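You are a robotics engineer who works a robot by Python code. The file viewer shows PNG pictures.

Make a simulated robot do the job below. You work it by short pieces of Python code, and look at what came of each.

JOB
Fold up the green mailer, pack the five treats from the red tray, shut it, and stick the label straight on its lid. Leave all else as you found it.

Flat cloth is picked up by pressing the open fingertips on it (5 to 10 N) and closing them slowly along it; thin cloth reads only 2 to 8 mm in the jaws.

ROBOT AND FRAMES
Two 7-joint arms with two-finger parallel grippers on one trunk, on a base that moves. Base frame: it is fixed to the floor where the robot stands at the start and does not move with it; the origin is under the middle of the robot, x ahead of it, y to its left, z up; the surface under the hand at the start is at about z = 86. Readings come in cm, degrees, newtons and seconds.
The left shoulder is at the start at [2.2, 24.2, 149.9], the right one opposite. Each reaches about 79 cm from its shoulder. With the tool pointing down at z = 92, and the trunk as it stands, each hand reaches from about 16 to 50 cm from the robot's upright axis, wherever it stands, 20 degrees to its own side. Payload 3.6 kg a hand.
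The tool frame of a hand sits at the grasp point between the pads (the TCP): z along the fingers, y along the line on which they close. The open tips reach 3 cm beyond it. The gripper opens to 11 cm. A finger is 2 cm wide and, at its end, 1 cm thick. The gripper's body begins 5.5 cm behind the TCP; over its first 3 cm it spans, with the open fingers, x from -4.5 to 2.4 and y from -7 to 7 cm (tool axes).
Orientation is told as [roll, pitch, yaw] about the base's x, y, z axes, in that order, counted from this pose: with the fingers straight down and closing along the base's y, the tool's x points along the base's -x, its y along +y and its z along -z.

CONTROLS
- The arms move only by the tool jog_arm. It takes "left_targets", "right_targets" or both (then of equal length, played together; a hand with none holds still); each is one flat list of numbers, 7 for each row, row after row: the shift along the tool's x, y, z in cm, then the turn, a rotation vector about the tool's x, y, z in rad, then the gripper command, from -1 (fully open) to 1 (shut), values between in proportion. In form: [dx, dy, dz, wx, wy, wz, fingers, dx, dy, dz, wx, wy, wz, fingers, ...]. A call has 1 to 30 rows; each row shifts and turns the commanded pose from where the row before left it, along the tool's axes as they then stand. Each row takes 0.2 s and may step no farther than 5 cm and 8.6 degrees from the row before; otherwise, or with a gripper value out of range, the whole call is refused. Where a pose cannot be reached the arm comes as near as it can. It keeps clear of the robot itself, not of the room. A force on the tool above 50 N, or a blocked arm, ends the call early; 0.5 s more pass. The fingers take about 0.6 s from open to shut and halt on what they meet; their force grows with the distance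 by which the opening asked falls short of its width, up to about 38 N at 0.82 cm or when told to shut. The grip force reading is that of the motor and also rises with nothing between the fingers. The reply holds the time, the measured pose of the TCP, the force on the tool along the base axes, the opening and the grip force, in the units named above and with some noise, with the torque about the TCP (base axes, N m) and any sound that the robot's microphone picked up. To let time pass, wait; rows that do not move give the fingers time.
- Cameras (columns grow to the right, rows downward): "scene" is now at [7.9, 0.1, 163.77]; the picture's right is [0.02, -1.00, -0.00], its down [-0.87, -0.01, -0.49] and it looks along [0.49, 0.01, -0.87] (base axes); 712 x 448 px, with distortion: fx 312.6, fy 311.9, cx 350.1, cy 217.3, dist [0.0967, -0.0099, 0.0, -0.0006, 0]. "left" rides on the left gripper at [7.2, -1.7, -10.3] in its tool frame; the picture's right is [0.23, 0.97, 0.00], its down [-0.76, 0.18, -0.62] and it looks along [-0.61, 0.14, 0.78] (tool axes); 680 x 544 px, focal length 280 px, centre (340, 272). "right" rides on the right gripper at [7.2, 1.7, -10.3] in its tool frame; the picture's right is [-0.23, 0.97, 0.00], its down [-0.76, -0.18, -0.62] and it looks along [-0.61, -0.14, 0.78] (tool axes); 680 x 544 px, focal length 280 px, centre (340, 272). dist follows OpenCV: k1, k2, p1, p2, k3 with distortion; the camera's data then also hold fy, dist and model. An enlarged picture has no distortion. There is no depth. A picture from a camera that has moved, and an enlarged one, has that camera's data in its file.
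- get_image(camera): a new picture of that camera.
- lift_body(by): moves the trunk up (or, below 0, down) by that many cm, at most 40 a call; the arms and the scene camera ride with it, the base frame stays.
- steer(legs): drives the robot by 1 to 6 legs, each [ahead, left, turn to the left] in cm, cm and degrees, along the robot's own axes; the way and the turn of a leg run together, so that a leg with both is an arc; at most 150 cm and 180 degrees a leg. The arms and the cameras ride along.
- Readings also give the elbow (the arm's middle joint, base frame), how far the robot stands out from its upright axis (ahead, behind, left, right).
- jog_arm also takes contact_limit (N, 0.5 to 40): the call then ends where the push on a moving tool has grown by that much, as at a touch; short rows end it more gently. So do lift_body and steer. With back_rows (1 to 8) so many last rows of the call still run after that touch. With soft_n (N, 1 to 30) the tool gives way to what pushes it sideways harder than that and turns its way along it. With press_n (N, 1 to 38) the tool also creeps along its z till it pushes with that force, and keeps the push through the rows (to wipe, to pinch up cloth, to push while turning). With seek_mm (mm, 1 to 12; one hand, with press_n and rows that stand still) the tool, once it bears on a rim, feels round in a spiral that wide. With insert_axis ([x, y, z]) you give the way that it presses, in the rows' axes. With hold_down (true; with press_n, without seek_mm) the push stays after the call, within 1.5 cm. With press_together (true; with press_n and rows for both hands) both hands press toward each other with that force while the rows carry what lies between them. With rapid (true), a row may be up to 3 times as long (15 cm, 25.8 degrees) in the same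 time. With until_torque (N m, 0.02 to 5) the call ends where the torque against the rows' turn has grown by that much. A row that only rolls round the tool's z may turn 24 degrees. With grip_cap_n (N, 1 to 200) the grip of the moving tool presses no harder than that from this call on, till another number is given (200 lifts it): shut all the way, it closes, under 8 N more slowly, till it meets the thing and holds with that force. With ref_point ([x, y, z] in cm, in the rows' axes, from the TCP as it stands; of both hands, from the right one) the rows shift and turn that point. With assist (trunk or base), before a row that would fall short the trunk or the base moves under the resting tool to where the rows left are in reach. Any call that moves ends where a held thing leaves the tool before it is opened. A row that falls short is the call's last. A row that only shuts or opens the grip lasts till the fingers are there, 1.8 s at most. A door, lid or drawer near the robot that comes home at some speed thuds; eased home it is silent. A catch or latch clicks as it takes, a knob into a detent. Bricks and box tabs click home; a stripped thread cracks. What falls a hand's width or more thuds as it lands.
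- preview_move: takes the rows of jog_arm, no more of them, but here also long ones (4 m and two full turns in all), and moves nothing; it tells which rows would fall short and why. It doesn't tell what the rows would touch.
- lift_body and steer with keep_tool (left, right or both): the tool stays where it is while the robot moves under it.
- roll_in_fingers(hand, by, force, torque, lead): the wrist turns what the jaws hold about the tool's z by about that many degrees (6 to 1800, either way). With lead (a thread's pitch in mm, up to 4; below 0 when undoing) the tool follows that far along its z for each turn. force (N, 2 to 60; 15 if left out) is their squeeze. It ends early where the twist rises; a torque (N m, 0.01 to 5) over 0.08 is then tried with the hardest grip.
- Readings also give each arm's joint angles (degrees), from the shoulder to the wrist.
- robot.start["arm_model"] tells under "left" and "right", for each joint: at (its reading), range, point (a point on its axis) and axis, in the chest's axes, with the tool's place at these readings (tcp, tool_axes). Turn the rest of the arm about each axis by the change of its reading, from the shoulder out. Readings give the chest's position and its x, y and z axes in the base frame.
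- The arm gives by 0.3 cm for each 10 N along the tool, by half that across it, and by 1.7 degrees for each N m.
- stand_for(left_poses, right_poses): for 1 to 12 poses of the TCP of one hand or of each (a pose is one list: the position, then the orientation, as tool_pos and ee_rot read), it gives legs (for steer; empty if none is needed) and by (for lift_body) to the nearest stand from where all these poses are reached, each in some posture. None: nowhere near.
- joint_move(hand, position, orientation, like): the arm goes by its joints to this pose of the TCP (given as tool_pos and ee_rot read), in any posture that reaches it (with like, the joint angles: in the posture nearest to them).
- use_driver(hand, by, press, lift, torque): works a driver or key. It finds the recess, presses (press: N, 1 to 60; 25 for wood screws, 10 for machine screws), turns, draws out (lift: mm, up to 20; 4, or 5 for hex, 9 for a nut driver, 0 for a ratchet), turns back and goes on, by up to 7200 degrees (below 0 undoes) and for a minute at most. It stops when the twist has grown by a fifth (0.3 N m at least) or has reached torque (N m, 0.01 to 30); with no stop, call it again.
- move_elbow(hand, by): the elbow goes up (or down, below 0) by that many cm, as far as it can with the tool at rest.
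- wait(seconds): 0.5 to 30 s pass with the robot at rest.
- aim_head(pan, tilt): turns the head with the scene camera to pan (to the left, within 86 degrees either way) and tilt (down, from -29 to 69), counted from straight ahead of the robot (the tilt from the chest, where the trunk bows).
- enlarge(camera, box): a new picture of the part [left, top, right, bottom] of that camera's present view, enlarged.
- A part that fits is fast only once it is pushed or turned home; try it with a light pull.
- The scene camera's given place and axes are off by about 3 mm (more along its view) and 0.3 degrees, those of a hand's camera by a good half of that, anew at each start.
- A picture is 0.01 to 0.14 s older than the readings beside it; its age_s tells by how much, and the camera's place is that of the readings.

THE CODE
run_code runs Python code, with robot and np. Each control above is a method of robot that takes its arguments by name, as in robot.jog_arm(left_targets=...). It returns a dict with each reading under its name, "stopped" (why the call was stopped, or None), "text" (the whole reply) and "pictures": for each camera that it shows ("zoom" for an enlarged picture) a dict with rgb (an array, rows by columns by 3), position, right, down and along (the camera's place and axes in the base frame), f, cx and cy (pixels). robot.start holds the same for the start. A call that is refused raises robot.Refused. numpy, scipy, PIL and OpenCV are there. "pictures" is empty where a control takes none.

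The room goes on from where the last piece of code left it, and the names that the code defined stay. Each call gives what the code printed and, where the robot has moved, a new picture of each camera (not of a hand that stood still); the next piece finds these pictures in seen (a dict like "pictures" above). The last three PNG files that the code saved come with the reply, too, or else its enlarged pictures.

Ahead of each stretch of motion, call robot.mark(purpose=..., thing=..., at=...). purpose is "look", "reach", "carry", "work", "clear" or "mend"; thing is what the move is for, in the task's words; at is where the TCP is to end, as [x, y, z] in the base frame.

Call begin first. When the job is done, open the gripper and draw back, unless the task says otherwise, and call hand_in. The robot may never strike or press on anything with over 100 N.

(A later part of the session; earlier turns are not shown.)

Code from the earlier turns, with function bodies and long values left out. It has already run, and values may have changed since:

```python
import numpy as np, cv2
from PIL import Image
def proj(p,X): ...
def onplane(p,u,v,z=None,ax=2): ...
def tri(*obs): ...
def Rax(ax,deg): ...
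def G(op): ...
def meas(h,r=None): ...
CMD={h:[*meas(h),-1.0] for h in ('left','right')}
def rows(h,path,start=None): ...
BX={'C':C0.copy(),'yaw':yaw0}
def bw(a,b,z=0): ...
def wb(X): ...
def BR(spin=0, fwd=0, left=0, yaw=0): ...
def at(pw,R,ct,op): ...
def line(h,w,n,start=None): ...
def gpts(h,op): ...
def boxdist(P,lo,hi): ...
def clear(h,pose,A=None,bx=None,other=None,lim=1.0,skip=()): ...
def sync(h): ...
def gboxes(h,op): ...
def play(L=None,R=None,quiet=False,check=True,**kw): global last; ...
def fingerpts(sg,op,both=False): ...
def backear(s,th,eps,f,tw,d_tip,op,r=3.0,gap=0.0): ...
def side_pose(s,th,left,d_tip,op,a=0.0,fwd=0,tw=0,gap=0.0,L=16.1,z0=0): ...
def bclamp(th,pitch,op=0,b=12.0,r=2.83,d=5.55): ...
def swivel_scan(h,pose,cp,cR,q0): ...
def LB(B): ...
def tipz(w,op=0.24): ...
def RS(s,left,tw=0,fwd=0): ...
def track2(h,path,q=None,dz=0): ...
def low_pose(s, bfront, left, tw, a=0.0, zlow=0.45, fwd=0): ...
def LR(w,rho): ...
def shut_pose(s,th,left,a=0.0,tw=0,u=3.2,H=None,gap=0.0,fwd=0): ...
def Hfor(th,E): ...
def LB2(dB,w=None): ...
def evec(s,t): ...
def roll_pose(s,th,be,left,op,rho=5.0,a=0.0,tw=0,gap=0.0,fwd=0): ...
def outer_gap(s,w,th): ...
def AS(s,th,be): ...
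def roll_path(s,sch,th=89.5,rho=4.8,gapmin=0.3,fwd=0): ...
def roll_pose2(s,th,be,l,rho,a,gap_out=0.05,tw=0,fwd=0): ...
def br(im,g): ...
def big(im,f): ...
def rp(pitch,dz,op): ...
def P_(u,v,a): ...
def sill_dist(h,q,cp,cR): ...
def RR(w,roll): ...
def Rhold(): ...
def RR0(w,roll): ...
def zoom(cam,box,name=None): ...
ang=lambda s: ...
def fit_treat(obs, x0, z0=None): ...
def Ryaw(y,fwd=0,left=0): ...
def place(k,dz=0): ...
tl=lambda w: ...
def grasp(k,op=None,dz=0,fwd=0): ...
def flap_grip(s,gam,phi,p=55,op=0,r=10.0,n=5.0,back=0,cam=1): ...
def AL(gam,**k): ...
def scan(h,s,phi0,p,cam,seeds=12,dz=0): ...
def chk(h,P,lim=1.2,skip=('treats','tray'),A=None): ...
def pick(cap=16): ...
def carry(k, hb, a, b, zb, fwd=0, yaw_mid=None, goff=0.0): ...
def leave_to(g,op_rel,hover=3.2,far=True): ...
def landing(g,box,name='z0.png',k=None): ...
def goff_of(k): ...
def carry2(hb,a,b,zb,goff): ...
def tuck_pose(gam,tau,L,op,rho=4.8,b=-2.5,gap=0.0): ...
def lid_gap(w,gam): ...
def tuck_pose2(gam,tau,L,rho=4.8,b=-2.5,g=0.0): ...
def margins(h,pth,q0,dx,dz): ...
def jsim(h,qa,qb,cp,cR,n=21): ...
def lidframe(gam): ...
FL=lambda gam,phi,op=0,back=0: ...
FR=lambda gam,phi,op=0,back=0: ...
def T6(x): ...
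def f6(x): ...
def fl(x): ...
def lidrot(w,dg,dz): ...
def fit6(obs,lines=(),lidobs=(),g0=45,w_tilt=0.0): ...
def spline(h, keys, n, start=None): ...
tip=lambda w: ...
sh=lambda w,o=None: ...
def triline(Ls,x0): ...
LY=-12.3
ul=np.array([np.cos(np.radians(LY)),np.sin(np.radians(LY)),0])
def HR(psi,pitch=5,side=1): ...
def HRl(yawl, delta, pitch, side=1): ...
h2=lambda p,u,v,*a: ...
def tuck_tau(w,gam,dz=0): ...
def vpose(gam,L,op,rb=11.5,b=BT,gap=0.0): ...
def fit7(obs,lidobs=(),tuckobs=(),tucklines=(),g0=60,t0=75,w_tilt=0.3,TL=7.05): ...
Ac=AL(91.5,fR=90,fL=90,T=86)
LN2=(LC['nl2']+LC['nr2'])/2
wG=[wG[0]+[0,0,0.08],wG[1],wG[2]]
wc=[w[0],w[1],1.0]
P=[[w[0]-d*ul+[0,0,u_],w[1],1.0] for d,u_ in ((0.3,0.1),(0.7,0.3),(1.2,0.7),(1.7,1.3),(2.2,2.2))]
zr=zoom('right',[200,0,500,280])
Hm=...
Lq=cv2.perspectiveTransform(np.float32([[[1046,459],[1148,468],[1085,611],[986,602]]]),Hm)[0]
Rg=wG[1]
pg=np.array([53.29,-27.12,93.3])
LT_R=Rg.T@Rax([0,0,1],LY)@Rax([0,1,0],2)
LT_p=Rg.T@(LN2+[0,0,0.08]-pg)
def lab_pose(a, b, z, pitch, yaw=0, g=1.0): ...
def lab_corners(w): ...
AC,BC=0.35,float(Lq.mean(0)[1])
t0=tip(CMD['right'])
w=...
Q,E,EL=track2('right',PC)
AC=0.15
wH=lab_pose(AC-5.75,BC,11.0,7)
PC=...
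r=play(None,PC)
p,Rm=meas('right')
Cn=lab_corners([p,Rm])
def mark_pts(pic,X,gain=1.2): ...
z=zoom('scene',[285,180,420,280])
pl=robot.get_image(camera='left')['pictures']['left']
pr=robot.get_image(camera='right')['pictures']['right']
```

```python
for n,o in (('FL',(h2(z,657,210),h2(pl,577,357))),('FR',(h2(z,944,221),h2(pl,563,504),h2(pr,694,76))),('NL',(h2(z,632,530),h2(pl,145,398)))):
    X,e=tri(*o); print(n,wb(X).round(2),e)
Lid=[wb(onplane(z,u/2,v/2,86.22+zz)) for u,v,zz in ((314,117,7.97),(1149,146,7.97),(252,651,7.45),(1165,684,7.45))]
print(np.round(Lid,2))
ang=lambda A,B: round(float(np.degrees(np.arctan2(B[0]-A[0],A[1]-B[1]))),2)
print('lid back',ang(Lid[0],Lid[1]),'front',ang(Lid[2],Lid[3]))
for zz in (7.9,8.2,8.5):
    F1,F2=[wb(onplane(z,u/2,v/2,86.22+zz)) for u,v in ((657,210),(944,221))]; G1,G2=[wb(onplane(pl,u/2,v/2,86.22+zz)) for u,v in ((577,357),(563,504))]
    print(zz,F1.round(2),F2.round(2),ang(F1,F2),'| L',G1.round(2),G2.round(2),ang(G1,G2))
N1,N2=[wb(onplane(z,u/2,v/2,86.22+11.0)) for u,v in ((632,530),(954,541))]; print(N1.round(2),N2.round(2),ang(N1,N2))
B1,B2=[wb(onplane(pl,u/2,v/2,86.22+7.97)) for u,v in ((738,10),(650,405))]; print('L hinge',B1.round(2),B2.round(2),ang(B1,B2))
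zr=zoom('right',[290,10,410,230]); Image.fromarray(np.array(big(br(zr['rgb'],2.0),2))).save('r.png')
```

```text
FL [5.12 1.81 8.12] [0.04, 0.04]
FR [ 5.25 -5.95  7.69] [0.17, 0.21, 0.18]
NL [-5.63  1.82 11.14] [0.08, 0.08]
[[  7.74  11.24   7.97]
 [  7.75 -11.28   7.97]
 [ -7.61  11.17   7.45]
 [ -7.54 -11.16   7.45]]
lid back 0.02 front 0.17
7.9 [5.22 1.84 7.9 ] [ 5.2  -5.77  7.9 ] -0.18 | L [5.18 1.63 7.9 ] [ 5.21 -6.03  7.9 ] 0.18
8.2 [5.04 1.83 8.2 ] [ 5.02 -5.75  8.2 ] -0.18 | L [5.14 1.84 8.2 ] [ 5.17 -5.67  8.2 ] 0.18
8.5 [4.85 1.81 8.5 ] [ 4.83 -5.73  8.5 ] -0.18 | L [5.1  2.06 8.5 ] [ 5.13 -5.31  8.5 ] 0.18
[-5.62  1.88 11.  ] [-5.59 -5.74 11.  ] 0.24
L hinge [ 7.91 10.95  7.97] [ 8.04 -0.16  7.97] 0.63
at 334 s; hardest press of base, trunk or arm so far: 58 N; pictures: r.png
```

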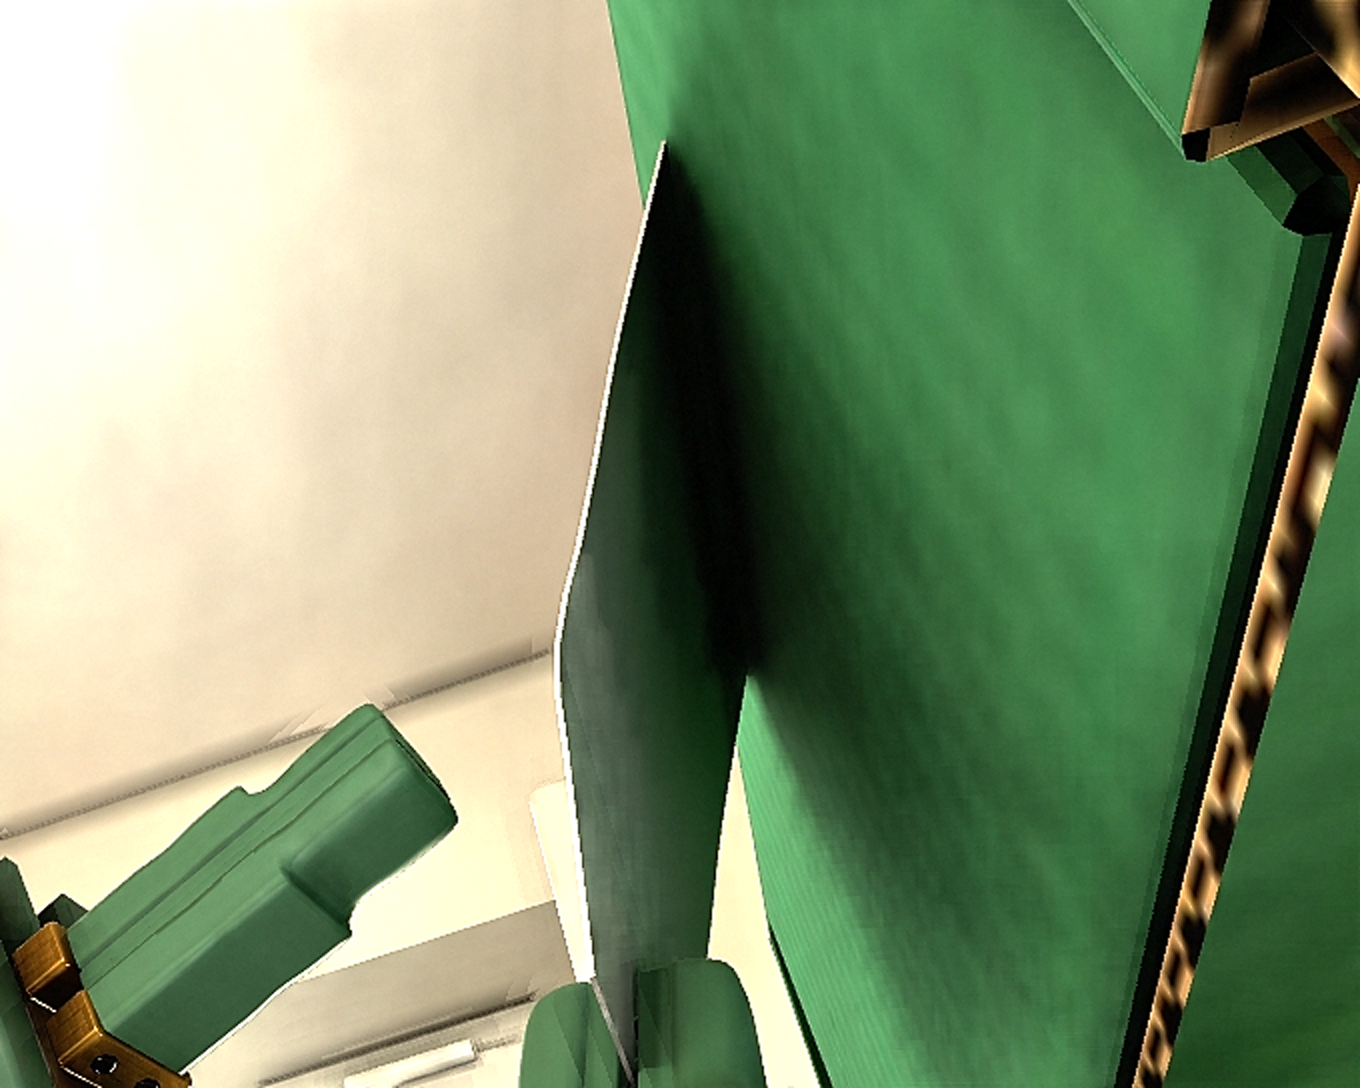

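```python
wD=lab_pose(AC-5.75-0.35,BC,9.55,8)
RLs=BR(-90,4,-7); lidz=lambda a: 7.55+(a+3.3)*0.036
wL1=at(bw(4.0,-2.0,lidz(4)+1.0),RLs,[0,0,3],0)
PD=line('right',wD,4)
PLd=spline('left',[(0.6,bw(4.6,-1.2,11.3),RLs,0),(1,tip(wL1),RLs,0)],6)
Ac=AL(92,fR=90,fL=90,T=86)
print(clear('right',wD,A=Ac,other=wL1,lim=2.5,skip=('treats','label')))
print(clear('left',wL1,A=Ac,other=wD,lim=2.5,skip=('treats','label')))
Q,E,EL=track2('left',PLd+[at(bw(-5,-2.0,7.5),RLs,[0,0,3],0)]); print(Q[-2:].round(0),E.max().round(2),EL[-2:].round(0))
print(robot.preview_move(left_targets=rows('left',PLd),right_targets=rows('right',PD+[PD[-1]]*2))['text'])
```

```text
max step 1.94 max ang 3.4
[('f+', 'F', 1.7), ('u+', 'F', 0.9), ('u-', 'F', 2.4), ('f+', 'Lid', 1.1), ('f-', 'Lid', 2.1), ('u+', 'Lid', 1.0), ('u-', 'Lid', 2.4), ('f+', 'T', 1.6), ('u+', 'T', 1.1)]
[('f+', 'Lid', 1.2), ('f-', 'Lid', 1.1)]
[[ 46.  -0. -66.  58.  69. -89. -14.]
 [ 37.   8. -70.  81.  65. -96.   1.]] 0.0 [[ 25.  12. 123.]
 [ 21.  17. 119.]]
every row is in reach
at 334 s; hardest press of base, trunk or arm so far: 58 N; pictures: scene
```

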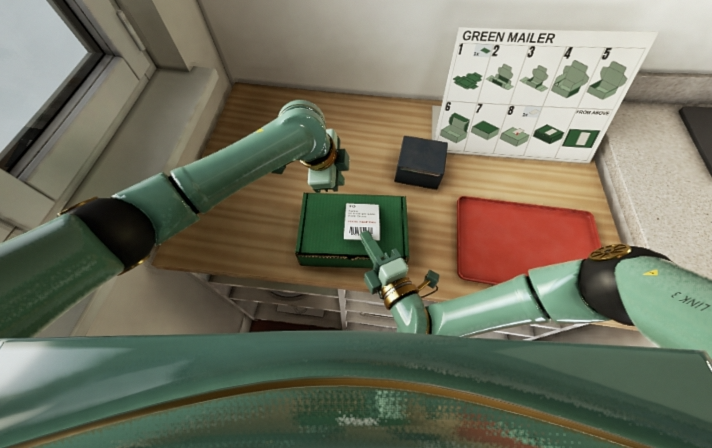

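```python
wD=lab_pose(AC-5.75-0.35,BC,9.25,8); PD=line('right',wD,5)
robot.mark(purpose='carry',thing='label',at=wD[0].round(1).tolist())
r=play(PLd,PD)
z=zoom('scene',[285,180,420,280]); Image.fromarray(np.array(big(br(z['rgb'],1.1),2))).save('s.png')
pl=robot.get_image(camera='left')['pictures']['left']; Image.fromarray(np.array(big(pl['rgb'],2))).save('l.png')
zr=zoom('right',[260,0,440,240]); Image.fromarray(np.array(big(br(zr['rgb'],1.8),2))).save('r.png')
```

```text
t 336.1 stopped: None
  left [45.38, -10.77, 97.96] [4.0, -7.0, -91.6] F [0.1, -1.0, -0.2] T [0.03, -0.01, 0.04] op 0.0 gf 29.5 elb [24.98, 12.59, 122.46]
  right [34.67, -12.81, 95.57] [-82.8, -3.4, 116.0] F [-0.6, 0.2, 0.2] T [-0.02, -0.01, 0.0] op 0.02 gf 36.0 elb [19.75, -41.01, 118.91]
  > hardest press of base, trunk or arm so far: 58 N
  > stops so far: 2, the hardest at 51 N
at 336 s; hardest press of base, trunk or arm so far: 58 N; pictures: scene, right, left, s.png, l.png, r.png
```

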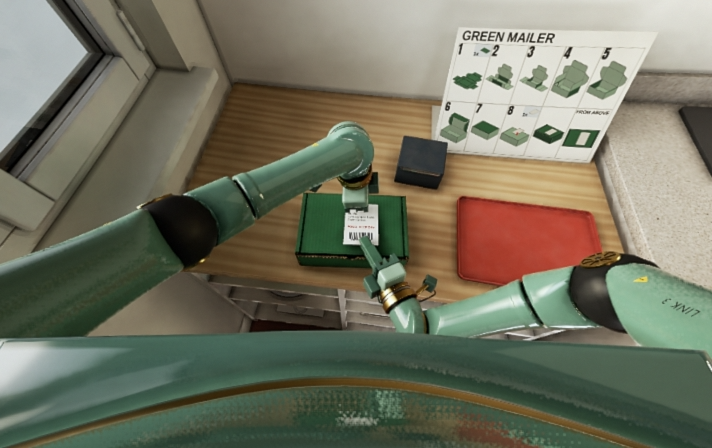

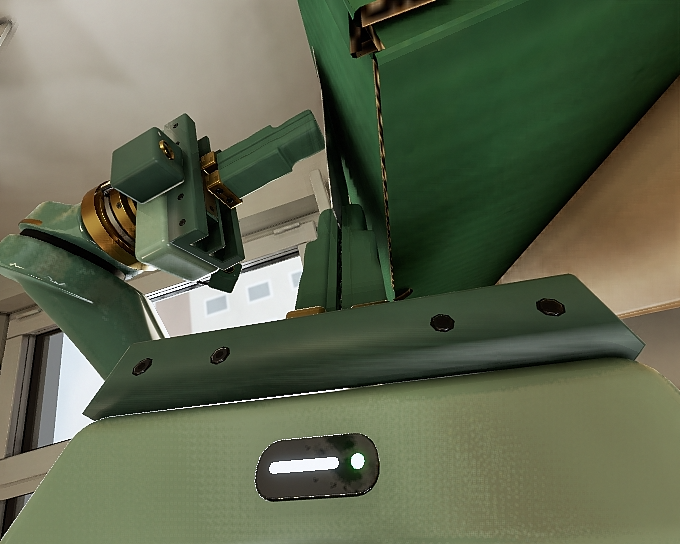

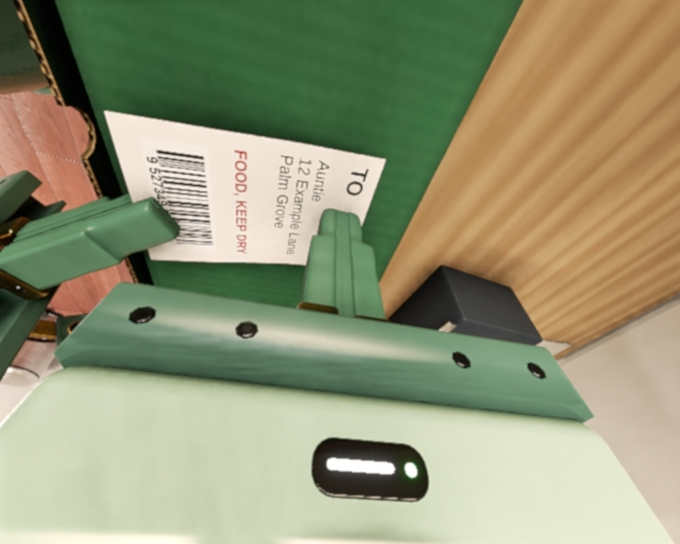

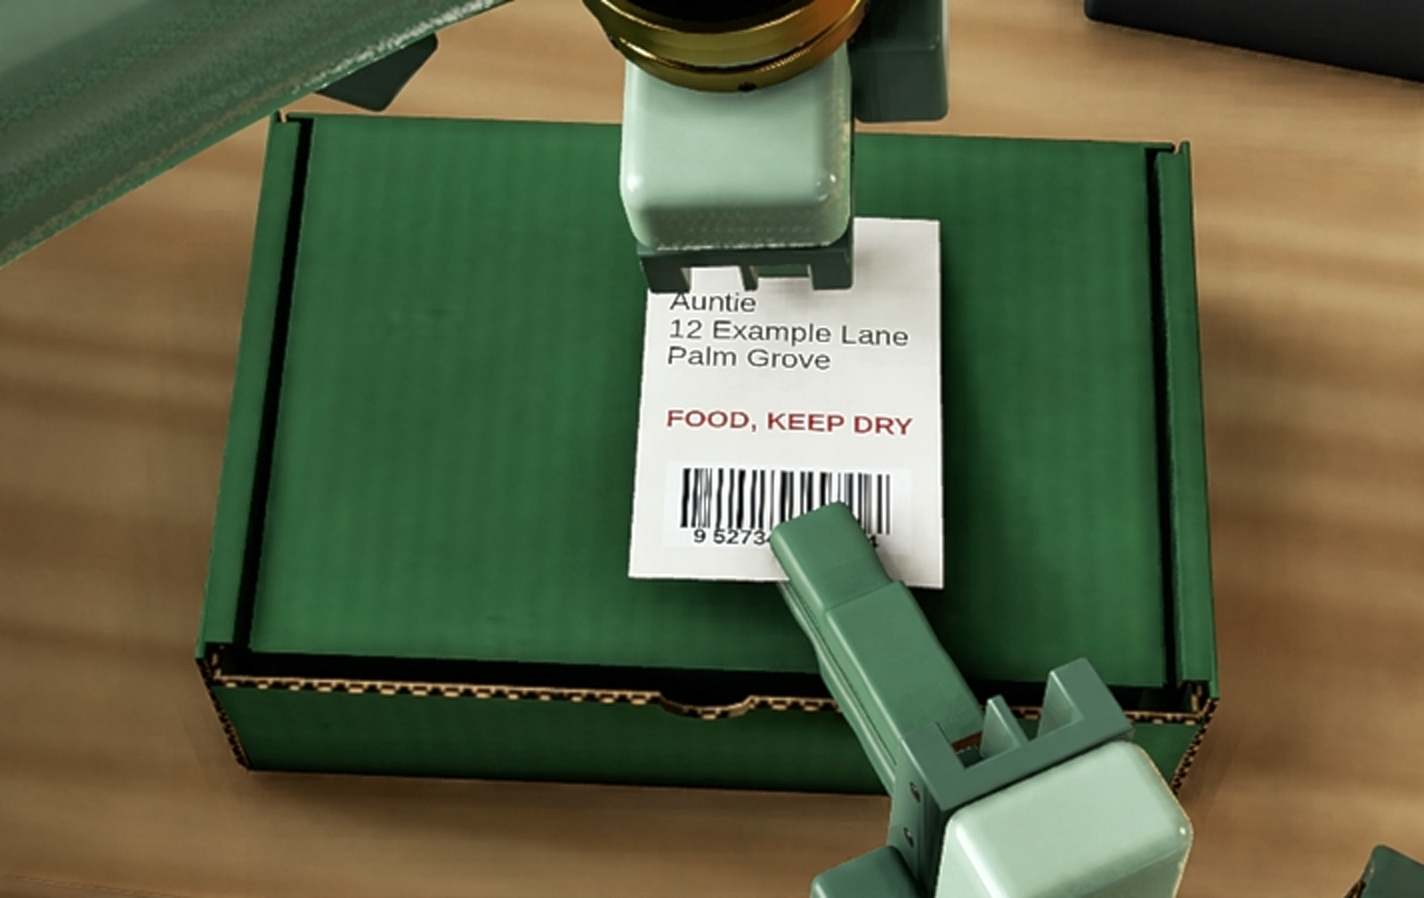

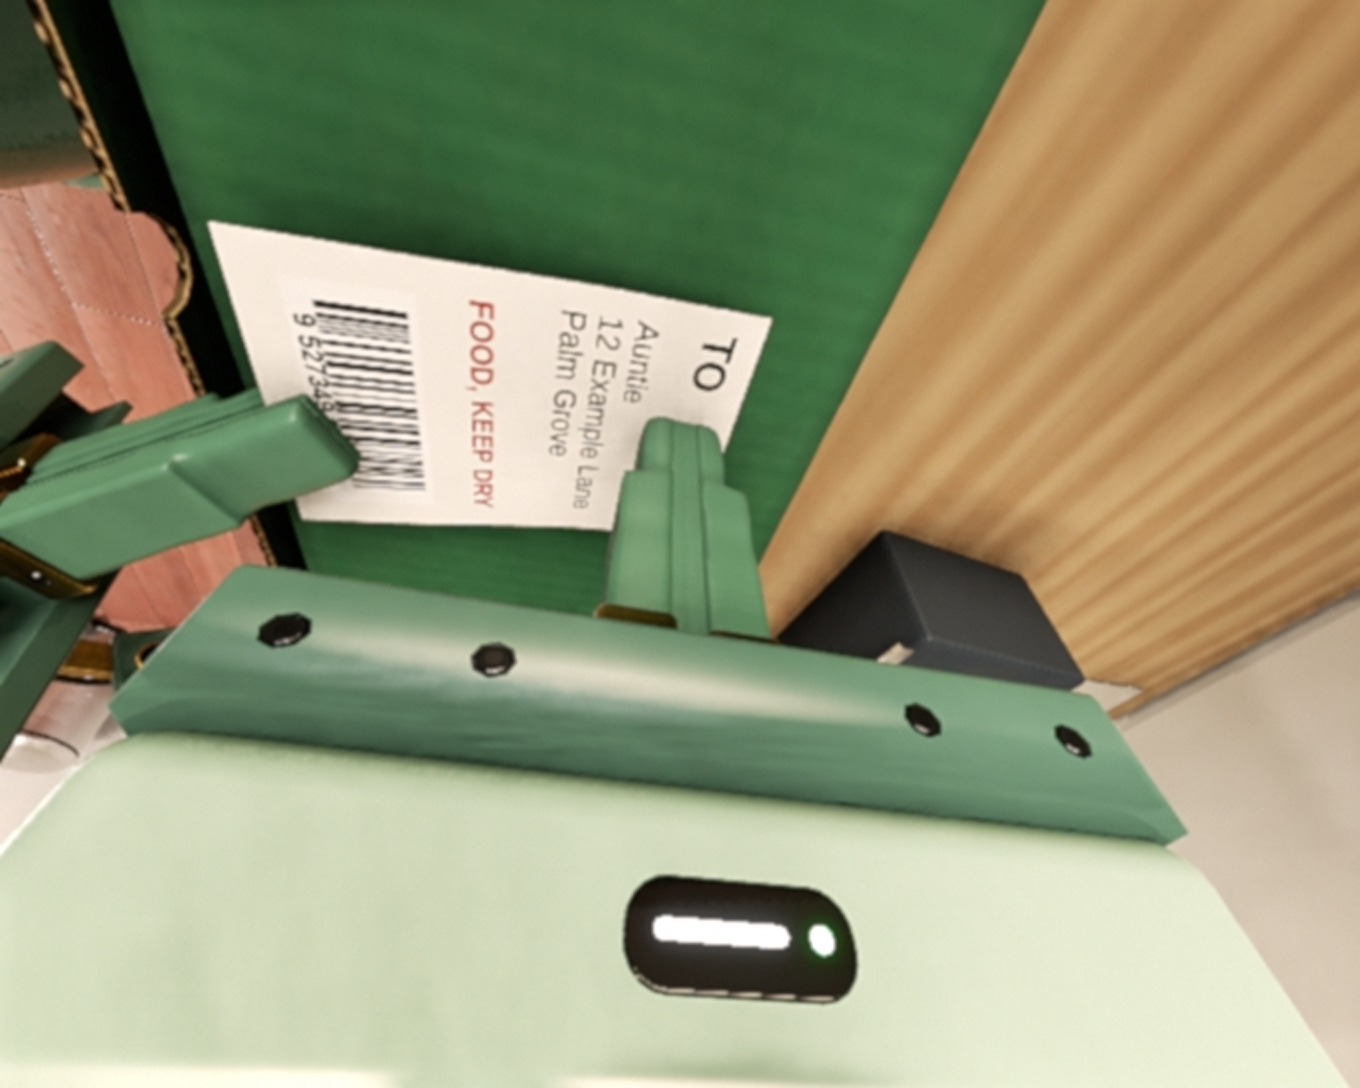

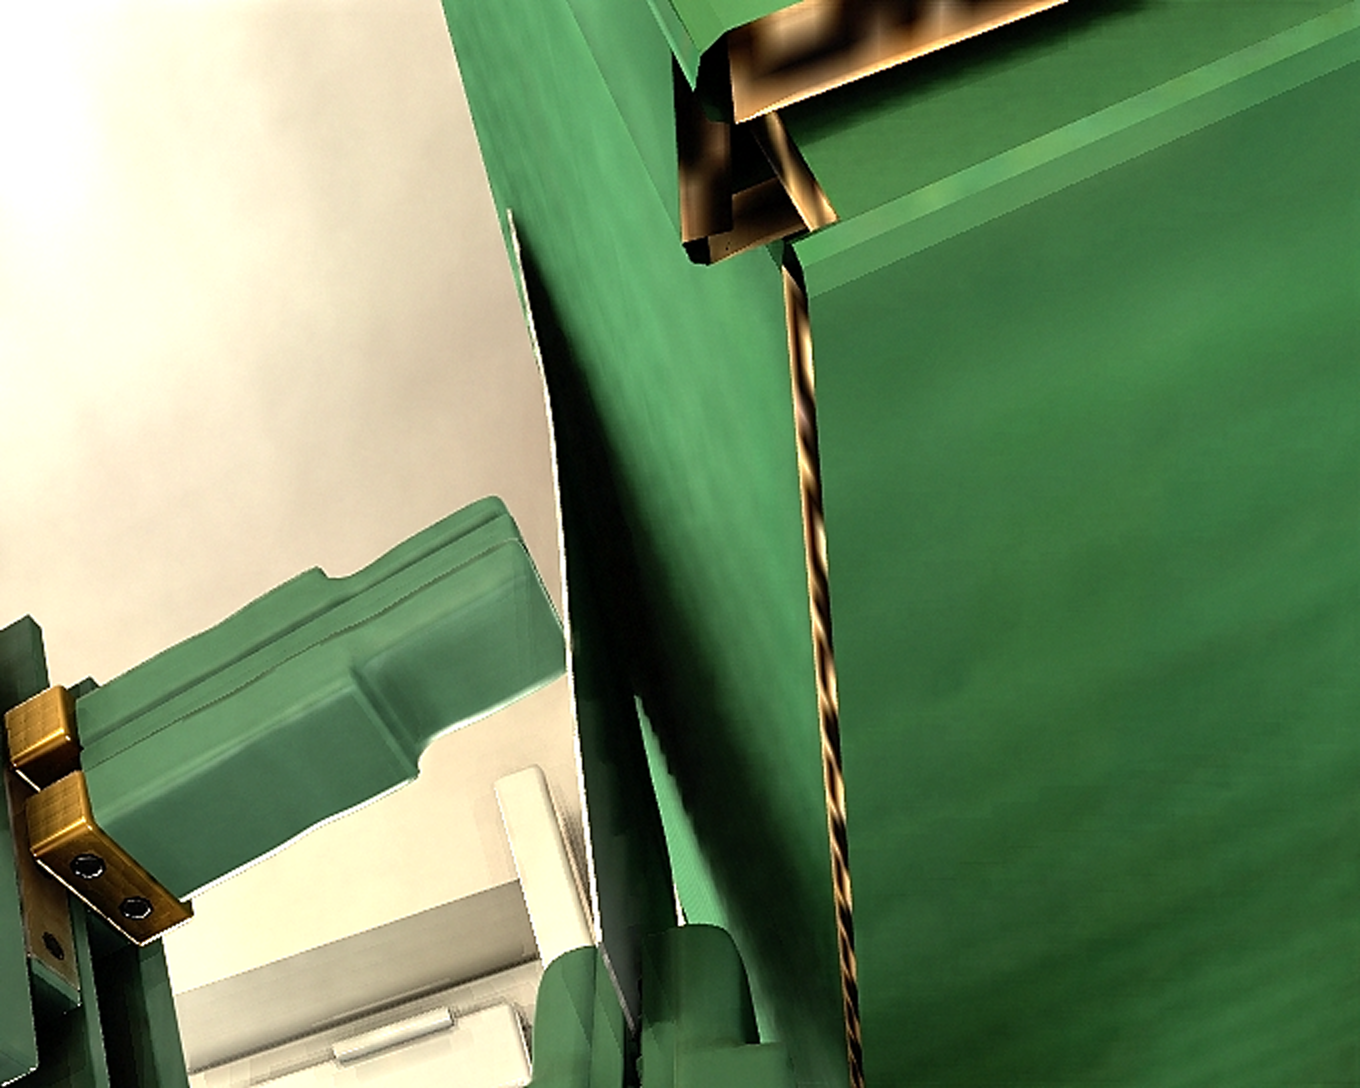

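```python
robot.mark(purpose='work',thing='label',at=(wL1[0]+[0,0,-1.0]).round(1).tolist())
w=CMD['left']
r=play([w]*7,None,press_n=10,hold_down=True)
p,Rm=meas('left'); print(wb(p+3*Rm[:,2]).round(2), r['right_force'])
print([l for l in r['text'].split('\n') if ':' not in l[:24] or 'sound' in l])
```

```text
t 337.6 stopped: None
  left [45.57, -10.96, 97.06] [4.0, -6.9, -91.6] F [-2.8, 3.3, 10.5] T [0.12, 0.08, 0.03] op 0.0 gf 29.4 elb [25.01, 11.76, 122.58]
  > hardest press of base, trunk or arm so far: 58 N
  > stops so far: 2, the hardest at 51 N
[ 3.94 -2.1   7.87] [2.1, -0.4, -0.3]
['left_still pressing with: 10', "left joints allow a turn about the tool's z of: [160.0, -200.0]", 'trunk travel left (down, up): [-55.1, 21.2]', 'hardest press of base, trunk or arm so far: 58 N']
at 338 s; hardest press of base, trunk or arm so far: 58 N; pictures: scene, left
```

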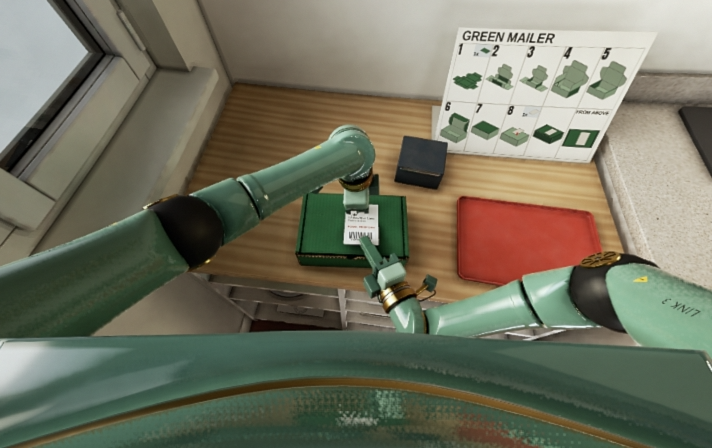

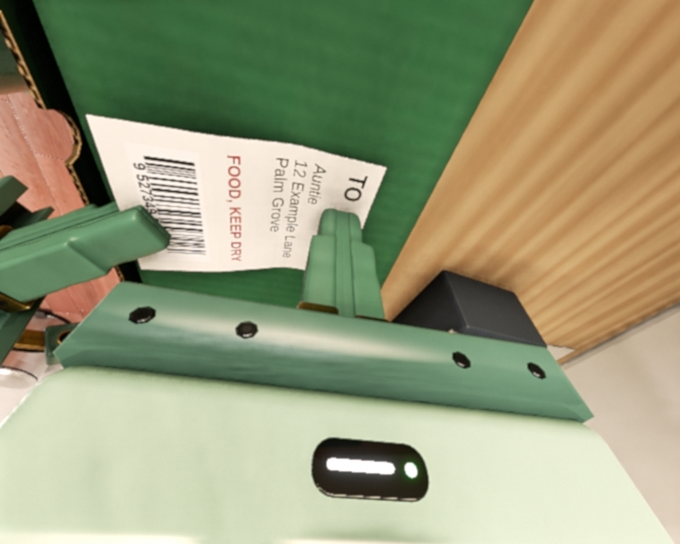

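```python
w=list(CMD['right']); w0=[w[0]+[0,0,0.25],w[1],G(0.9)]; w1=[w0[0]-3.6*w[1][:,2],w[1],G(0.9)]
Pa=[w0,w0,w0]+line('right',w1,4,start=w0)
Pb=spline('right',[(0.35,tip(w1)+[-0.8,-4,2.5],None,None),(1,np.array([35,-27,103]),HRl(LY,35,15,1),6.0)],7,start=w1)
for i,w_ in enumerate(Pa+Pb): print(i,wb(tip(w_)).round(1),clear('right',w_,A=Ac,other=CMD['left'],lim=1.0,skip=('treats','label')))
print(robot.preview_move(right_targets=rows('right',Pa+Pb))['text'])
```

```text
max step 2.72 max ang 1.2
0 [-4.6 -2.5  9.3] [('u+', 'F', 0.4), ('f+', 'Lid', 0.6), ('u+', 'Lid', 0.5), ('u+', 'T', 0.6)]
1 [-4.6 -2.5  9.3] [('u+', 'F', 0.4), ('f+', 'Lid', 0.6), ('u+', 'Lid', 0.5), ('u+', 'T', 0.6)]
2 [-4.6 -2.5  9.3] [('u+', 'F', 0.4), ('f+', 'Lid', 0.6), ('u+', 'Lid', 0.5), ('u+', 'T', 0.6)]
3 [-5.4 -3.   9.4] [('f+', 'F', 0.9), ('u+', 'F', 0.4), ('f+', 'Lid', 0.7), ('u+', 'Lid', 0.7), ('u+', 'T', 0.6)]
4 [-6.2 -3.4  9.5] [('f+', 'F', 0.9), ('u+', 'F', 0.4), ('f+', 'Lid', 0.9)]
5 [-7.  -3.8  9.6] [('f+', 'F', 0.9), ('u+', 'F', 0.7), ('f+', 'Lid', 1.0)]
6 [-7.8 -4.2  9.8] [('f+', 'F', 0.9)]
7 [-8.2 -5.8 10.8] []
8 [-8.5 -7.4 11.8] []
9 [-8.4 -9.3 12.8] []
10 [ -8.2 -11.2  13.8] []
11 [ -7.8 -13.4  14.8] []
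12 [ -7.2 -15.6  15.8] []
13 [ -6.4 -18.1  16.8] []
every row is in reach
at 338 s; hardest press of base, trunk or arm so far: 58 N; pictures: scene
```

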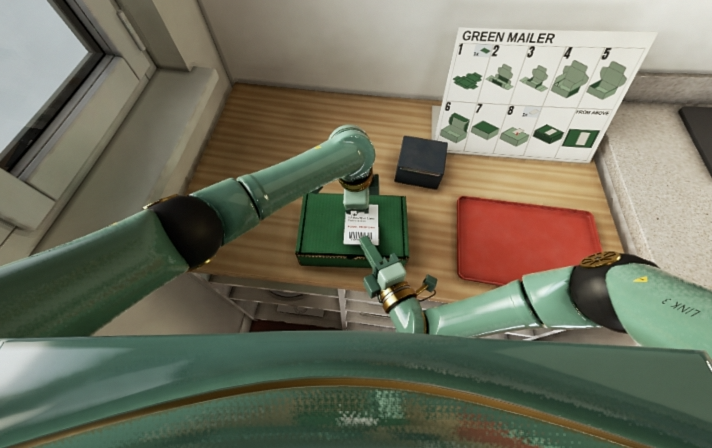

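```python
robot.mark(purpose='clear',thing='label',at=Pb[-1][0].round(1).tolist())
r=play(None,Pa)
print(r['left_force'])
z=zoom('scene',[285,180,420,280]); Image.fromarray(np.array(big(br(z['rgb'],1.1),1.5))).save('s.png')
pl=robot.get_image(camera='left')['pictures']['left']; Image.fromarray(np.array(big(pl['rgb'],1.5))).save('l.png')
zr=zoom('right',[260,0,440,240]); Image.fromarray(np.array(big(br(zr['rgb'],1.5),1.5))).save('r.png')
```

```text
t 340.1 stopped: None
  right [31.5, -14.61, 96.04] [-83.0, -3.4, 115.9] F [0.2, -0.4, 0.8] T [0.02, 0.03, -0.03] op 0.82 gf 0.1 elb [18.6, -42.73, 118.8]
  > hardest press of base, trunk or arm so far: 58 N
  > stops so far: 2, the hardest at 51 N
[-1.9, 2.3, 9.5]
at 340 s; hardest press of base, trunk or arm so far: 58 N; pictures: scene, right, s.png, l.png, r.png
```

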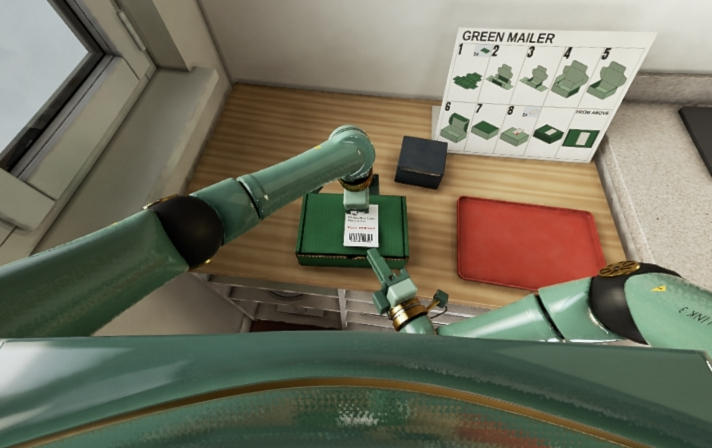

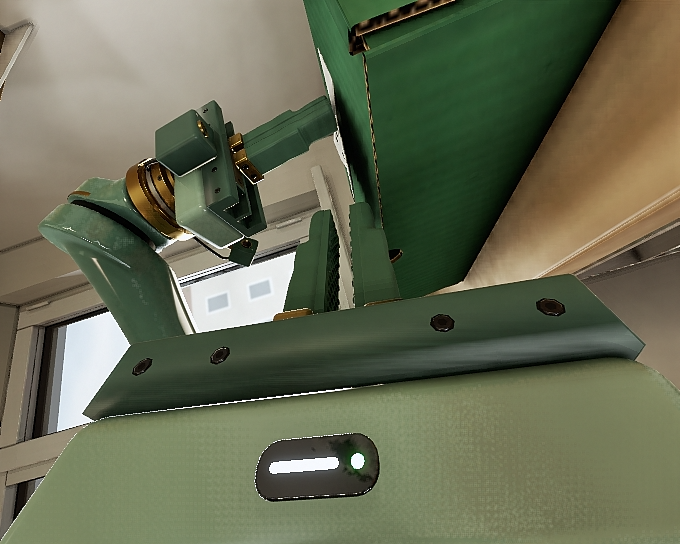

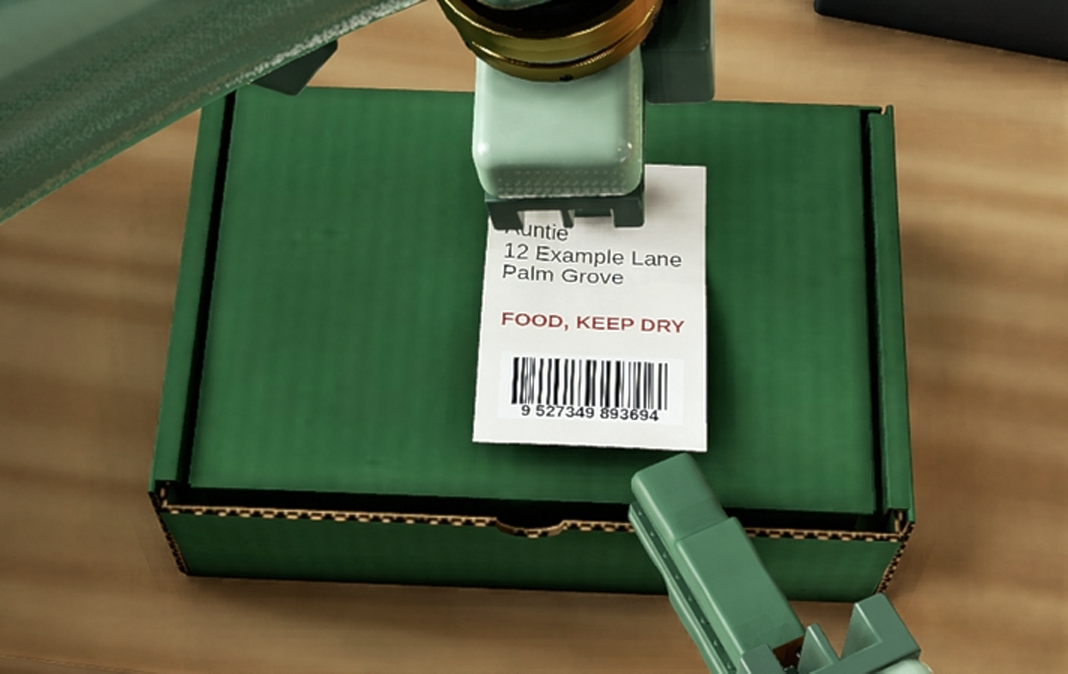

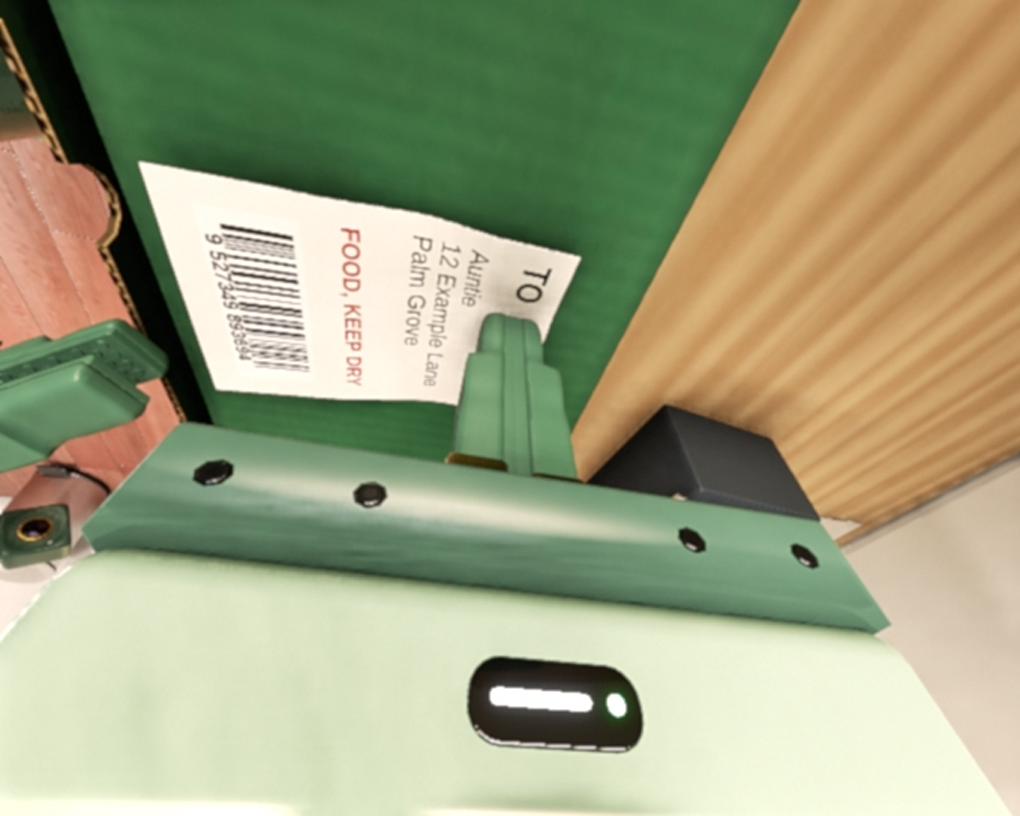

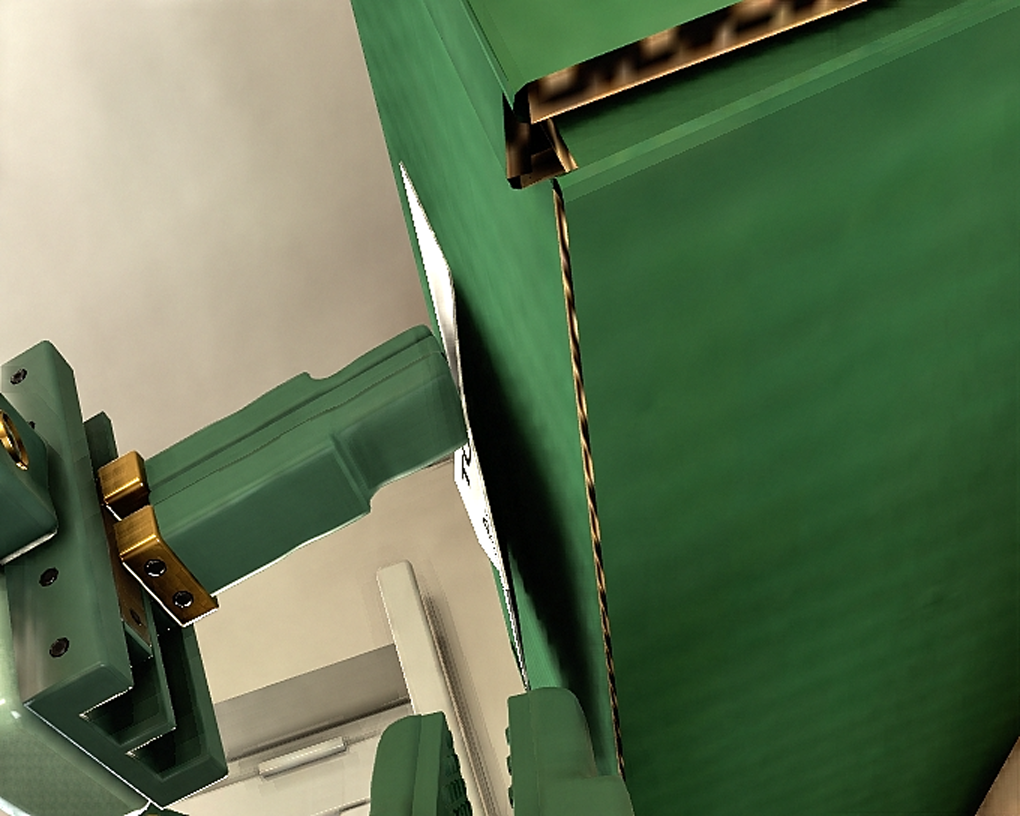

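```python
sync('left'); print(wb(tip(CMD['left'])).round(2))
def lt(a,dz): return at(bw(a,-2.0,lidz(a)+dz),RLs,[0,0,3],0)
def tap(a0,a1): return [lt(a0-0.3,0.7),lt((a0+a1)/2-0.3,1.1),lt(a1,0.7),lt(a1,0.1),lt(a1,-0.22),lt(a1,-0.25),lt(a1,-0.25)]
robot.mark(purpose='work',thing='label',at=lt(1.6,0)[0].round(1).tolist())
r=play(tap(3.95,1.6),Pb)
p,Rm=meas('left'); print(wb(p+3*Rm[:,2]).round(2))
robot.mark(purpose='work',thing='label',at=lt(-0.7,0)[0].round(1).tolist())
r=play(tap(1.6,-0.7),None)
p,Rm=meas('left'); print(wb(p+3*Rm[:,2]).round(2))
pr=robot.get_image(camera='right')['pictures']['right']; Image.fromarray(np.array(big(br(pr['rgb'],1.3),1.5))).save('r.png')
```

```text
[ 4.   -2.16  7.58]
t 342.1 stopped: None
  left [43.24, -10.66, 97.14] [4.2, -6.7, -92.1] F [-0.4, 3.2, 8.9] T [0.14, 0.04, 0.05] op 0.0 gf 29.4 elb [24.06, 13.58, 121.59]
  right [32.38, -28.27, 103.56] [-77.5, -8.3, 111.6] F [0.3, 0.2, 0.7] T [-0.01, -0.01, -0.02] op 6.03 gf 0.1 elb [17.34, -56.07, 128.14]
  > hardest press of base, trunk or arm so far: 58 N
  > stops so far: 2, the hardest at 51 N
[ 1.61 -1.85  7.95]
t 343.6 stopped: None
  left [40.78, -10.69, 96.94] [4.1, -6.9, -92.1] F [-2.6, -0.9, 6.3] T [-0.04, 0.07, 0.03] op 0.0 gf 29.7 elb [22.71, 14.83, 120.28]
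  > hardest press of base, trunk or arm so far: 58 N
  > stops so far: 2, the hardest at 51 N
[-0.85 -1.96  7.75]
at 344 s; hardest press of base, trunk or arm so far: 58 N; pictures: scene, right, left, r.png
```

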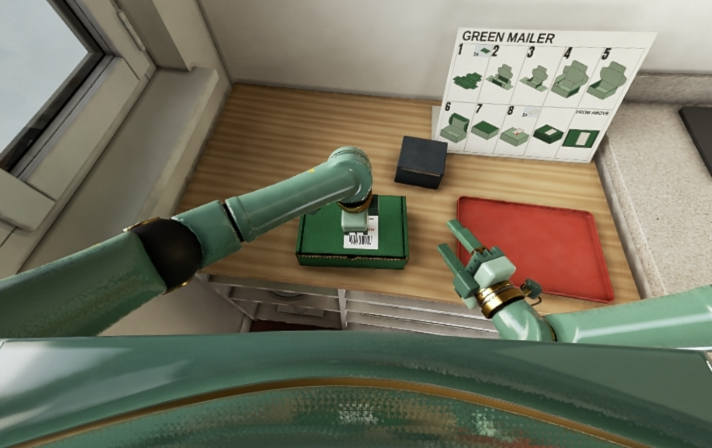

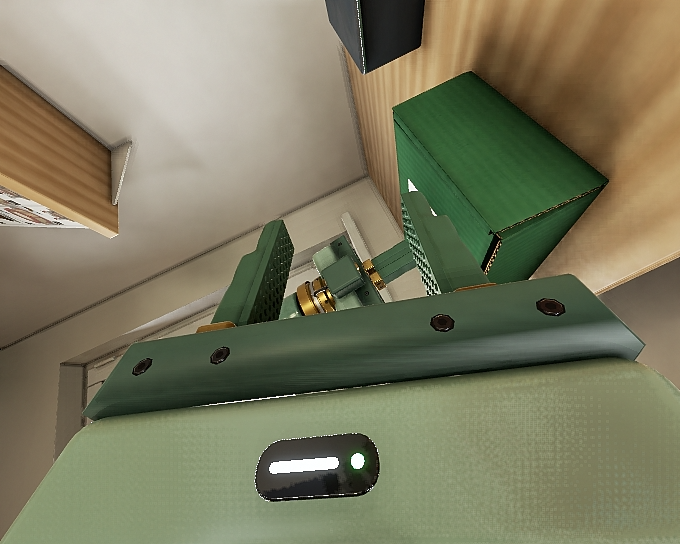

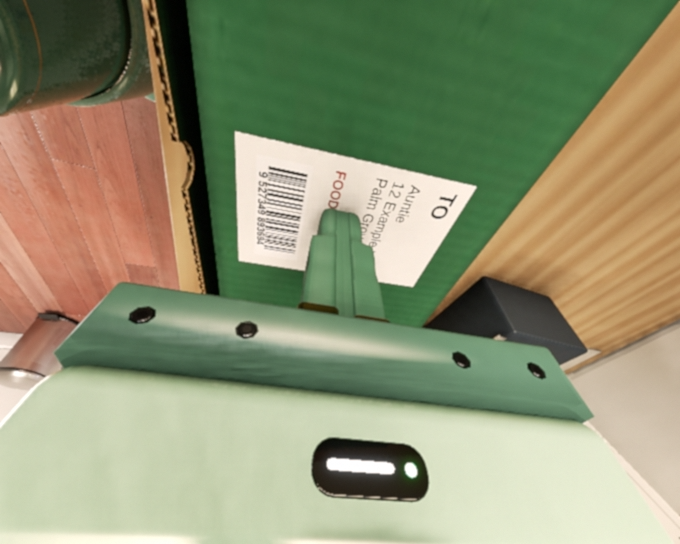

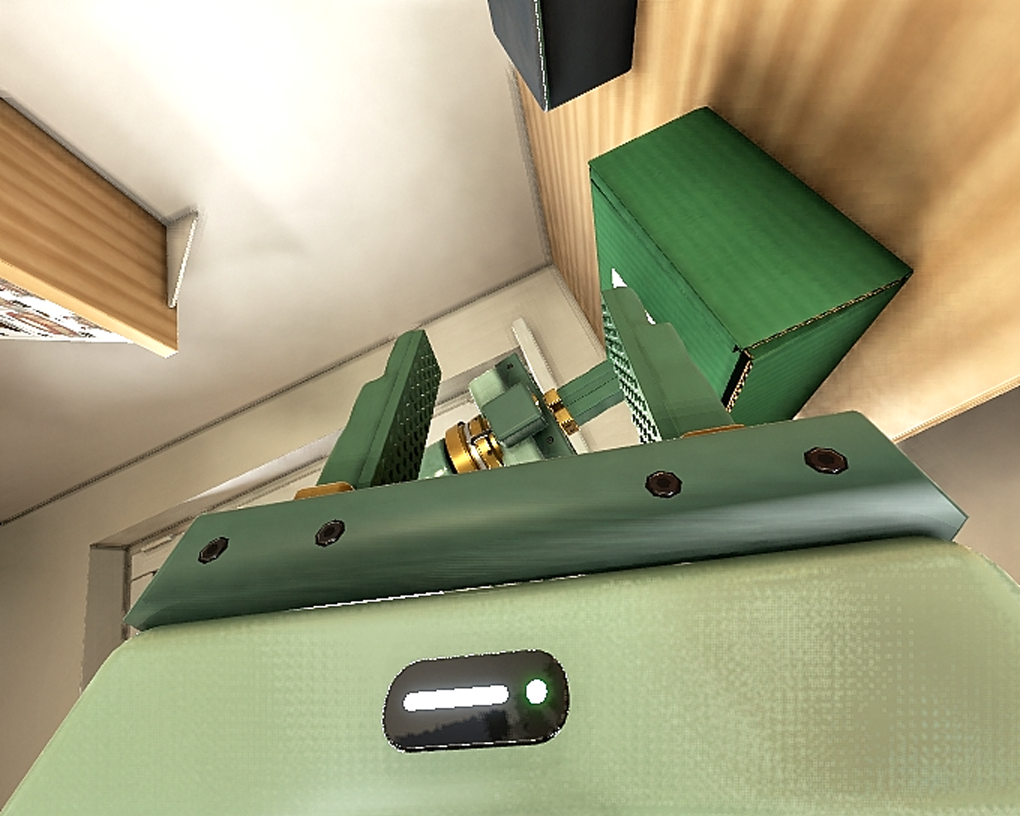

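```python
def tap(a0,a1,d=0.35): return [lt(a0-0.2,0.6),lt((a0+a1)/2-0.3,0.9),lt(a1,0.6),lt(a1,0.1),lt(a1,-d+0.03),lt(a1,-d),lt(a1,-d)]
for a0,a1 in ((-0.7,-2.9),(-2.9,-5.0)):
    robot.mark(purpose='work',thing='label',at=lt(a1,0)[0].round(1).tolist())
    r=play(tap(a0,a1),None)
    p,Rm=meas('left'); print(wb(p+3*Rm[:,2]).round(2))
zl=zoom('left',[230,100,560,320]); Image.fromarray(np.array(big(zl['rgb'],1.5))).save('l.png')
```

```text
t 345.1 stopped: None
  left [38.82, -10.84, 97.05] [4.3, -6.8, -92.0] F [-0.3, 0.7, 11.9] T [0.16, 0.03, -0.02] op 0.0 gf 29.8 elb [21.98, 15.67, 119.54]
  > hardest press of base, trunk or arm so far: 58 N
  > stops so far: 2, the hardest at 51 N
[-2.79 -2.15  7.86]
t 346.6 stopped: None
  left [36.7, -10.72, 96.88] [4.3, -6.8, -92.0] F [0.3, 2.3, 12.7] T [0.13, -0.02, 0.01] op 0.0 gf 29.7 elb [21.08, 16.69, 118.94]
  > hardest press of base, trunk or arm so far: 58 N
  > stops so far: 2, the hardest at 51 N
[-4.92 -2.09  7.69]
at 347 s; hardest press of base, trunk or arm so far: 58 N; pictures: scene, left, l.png
```

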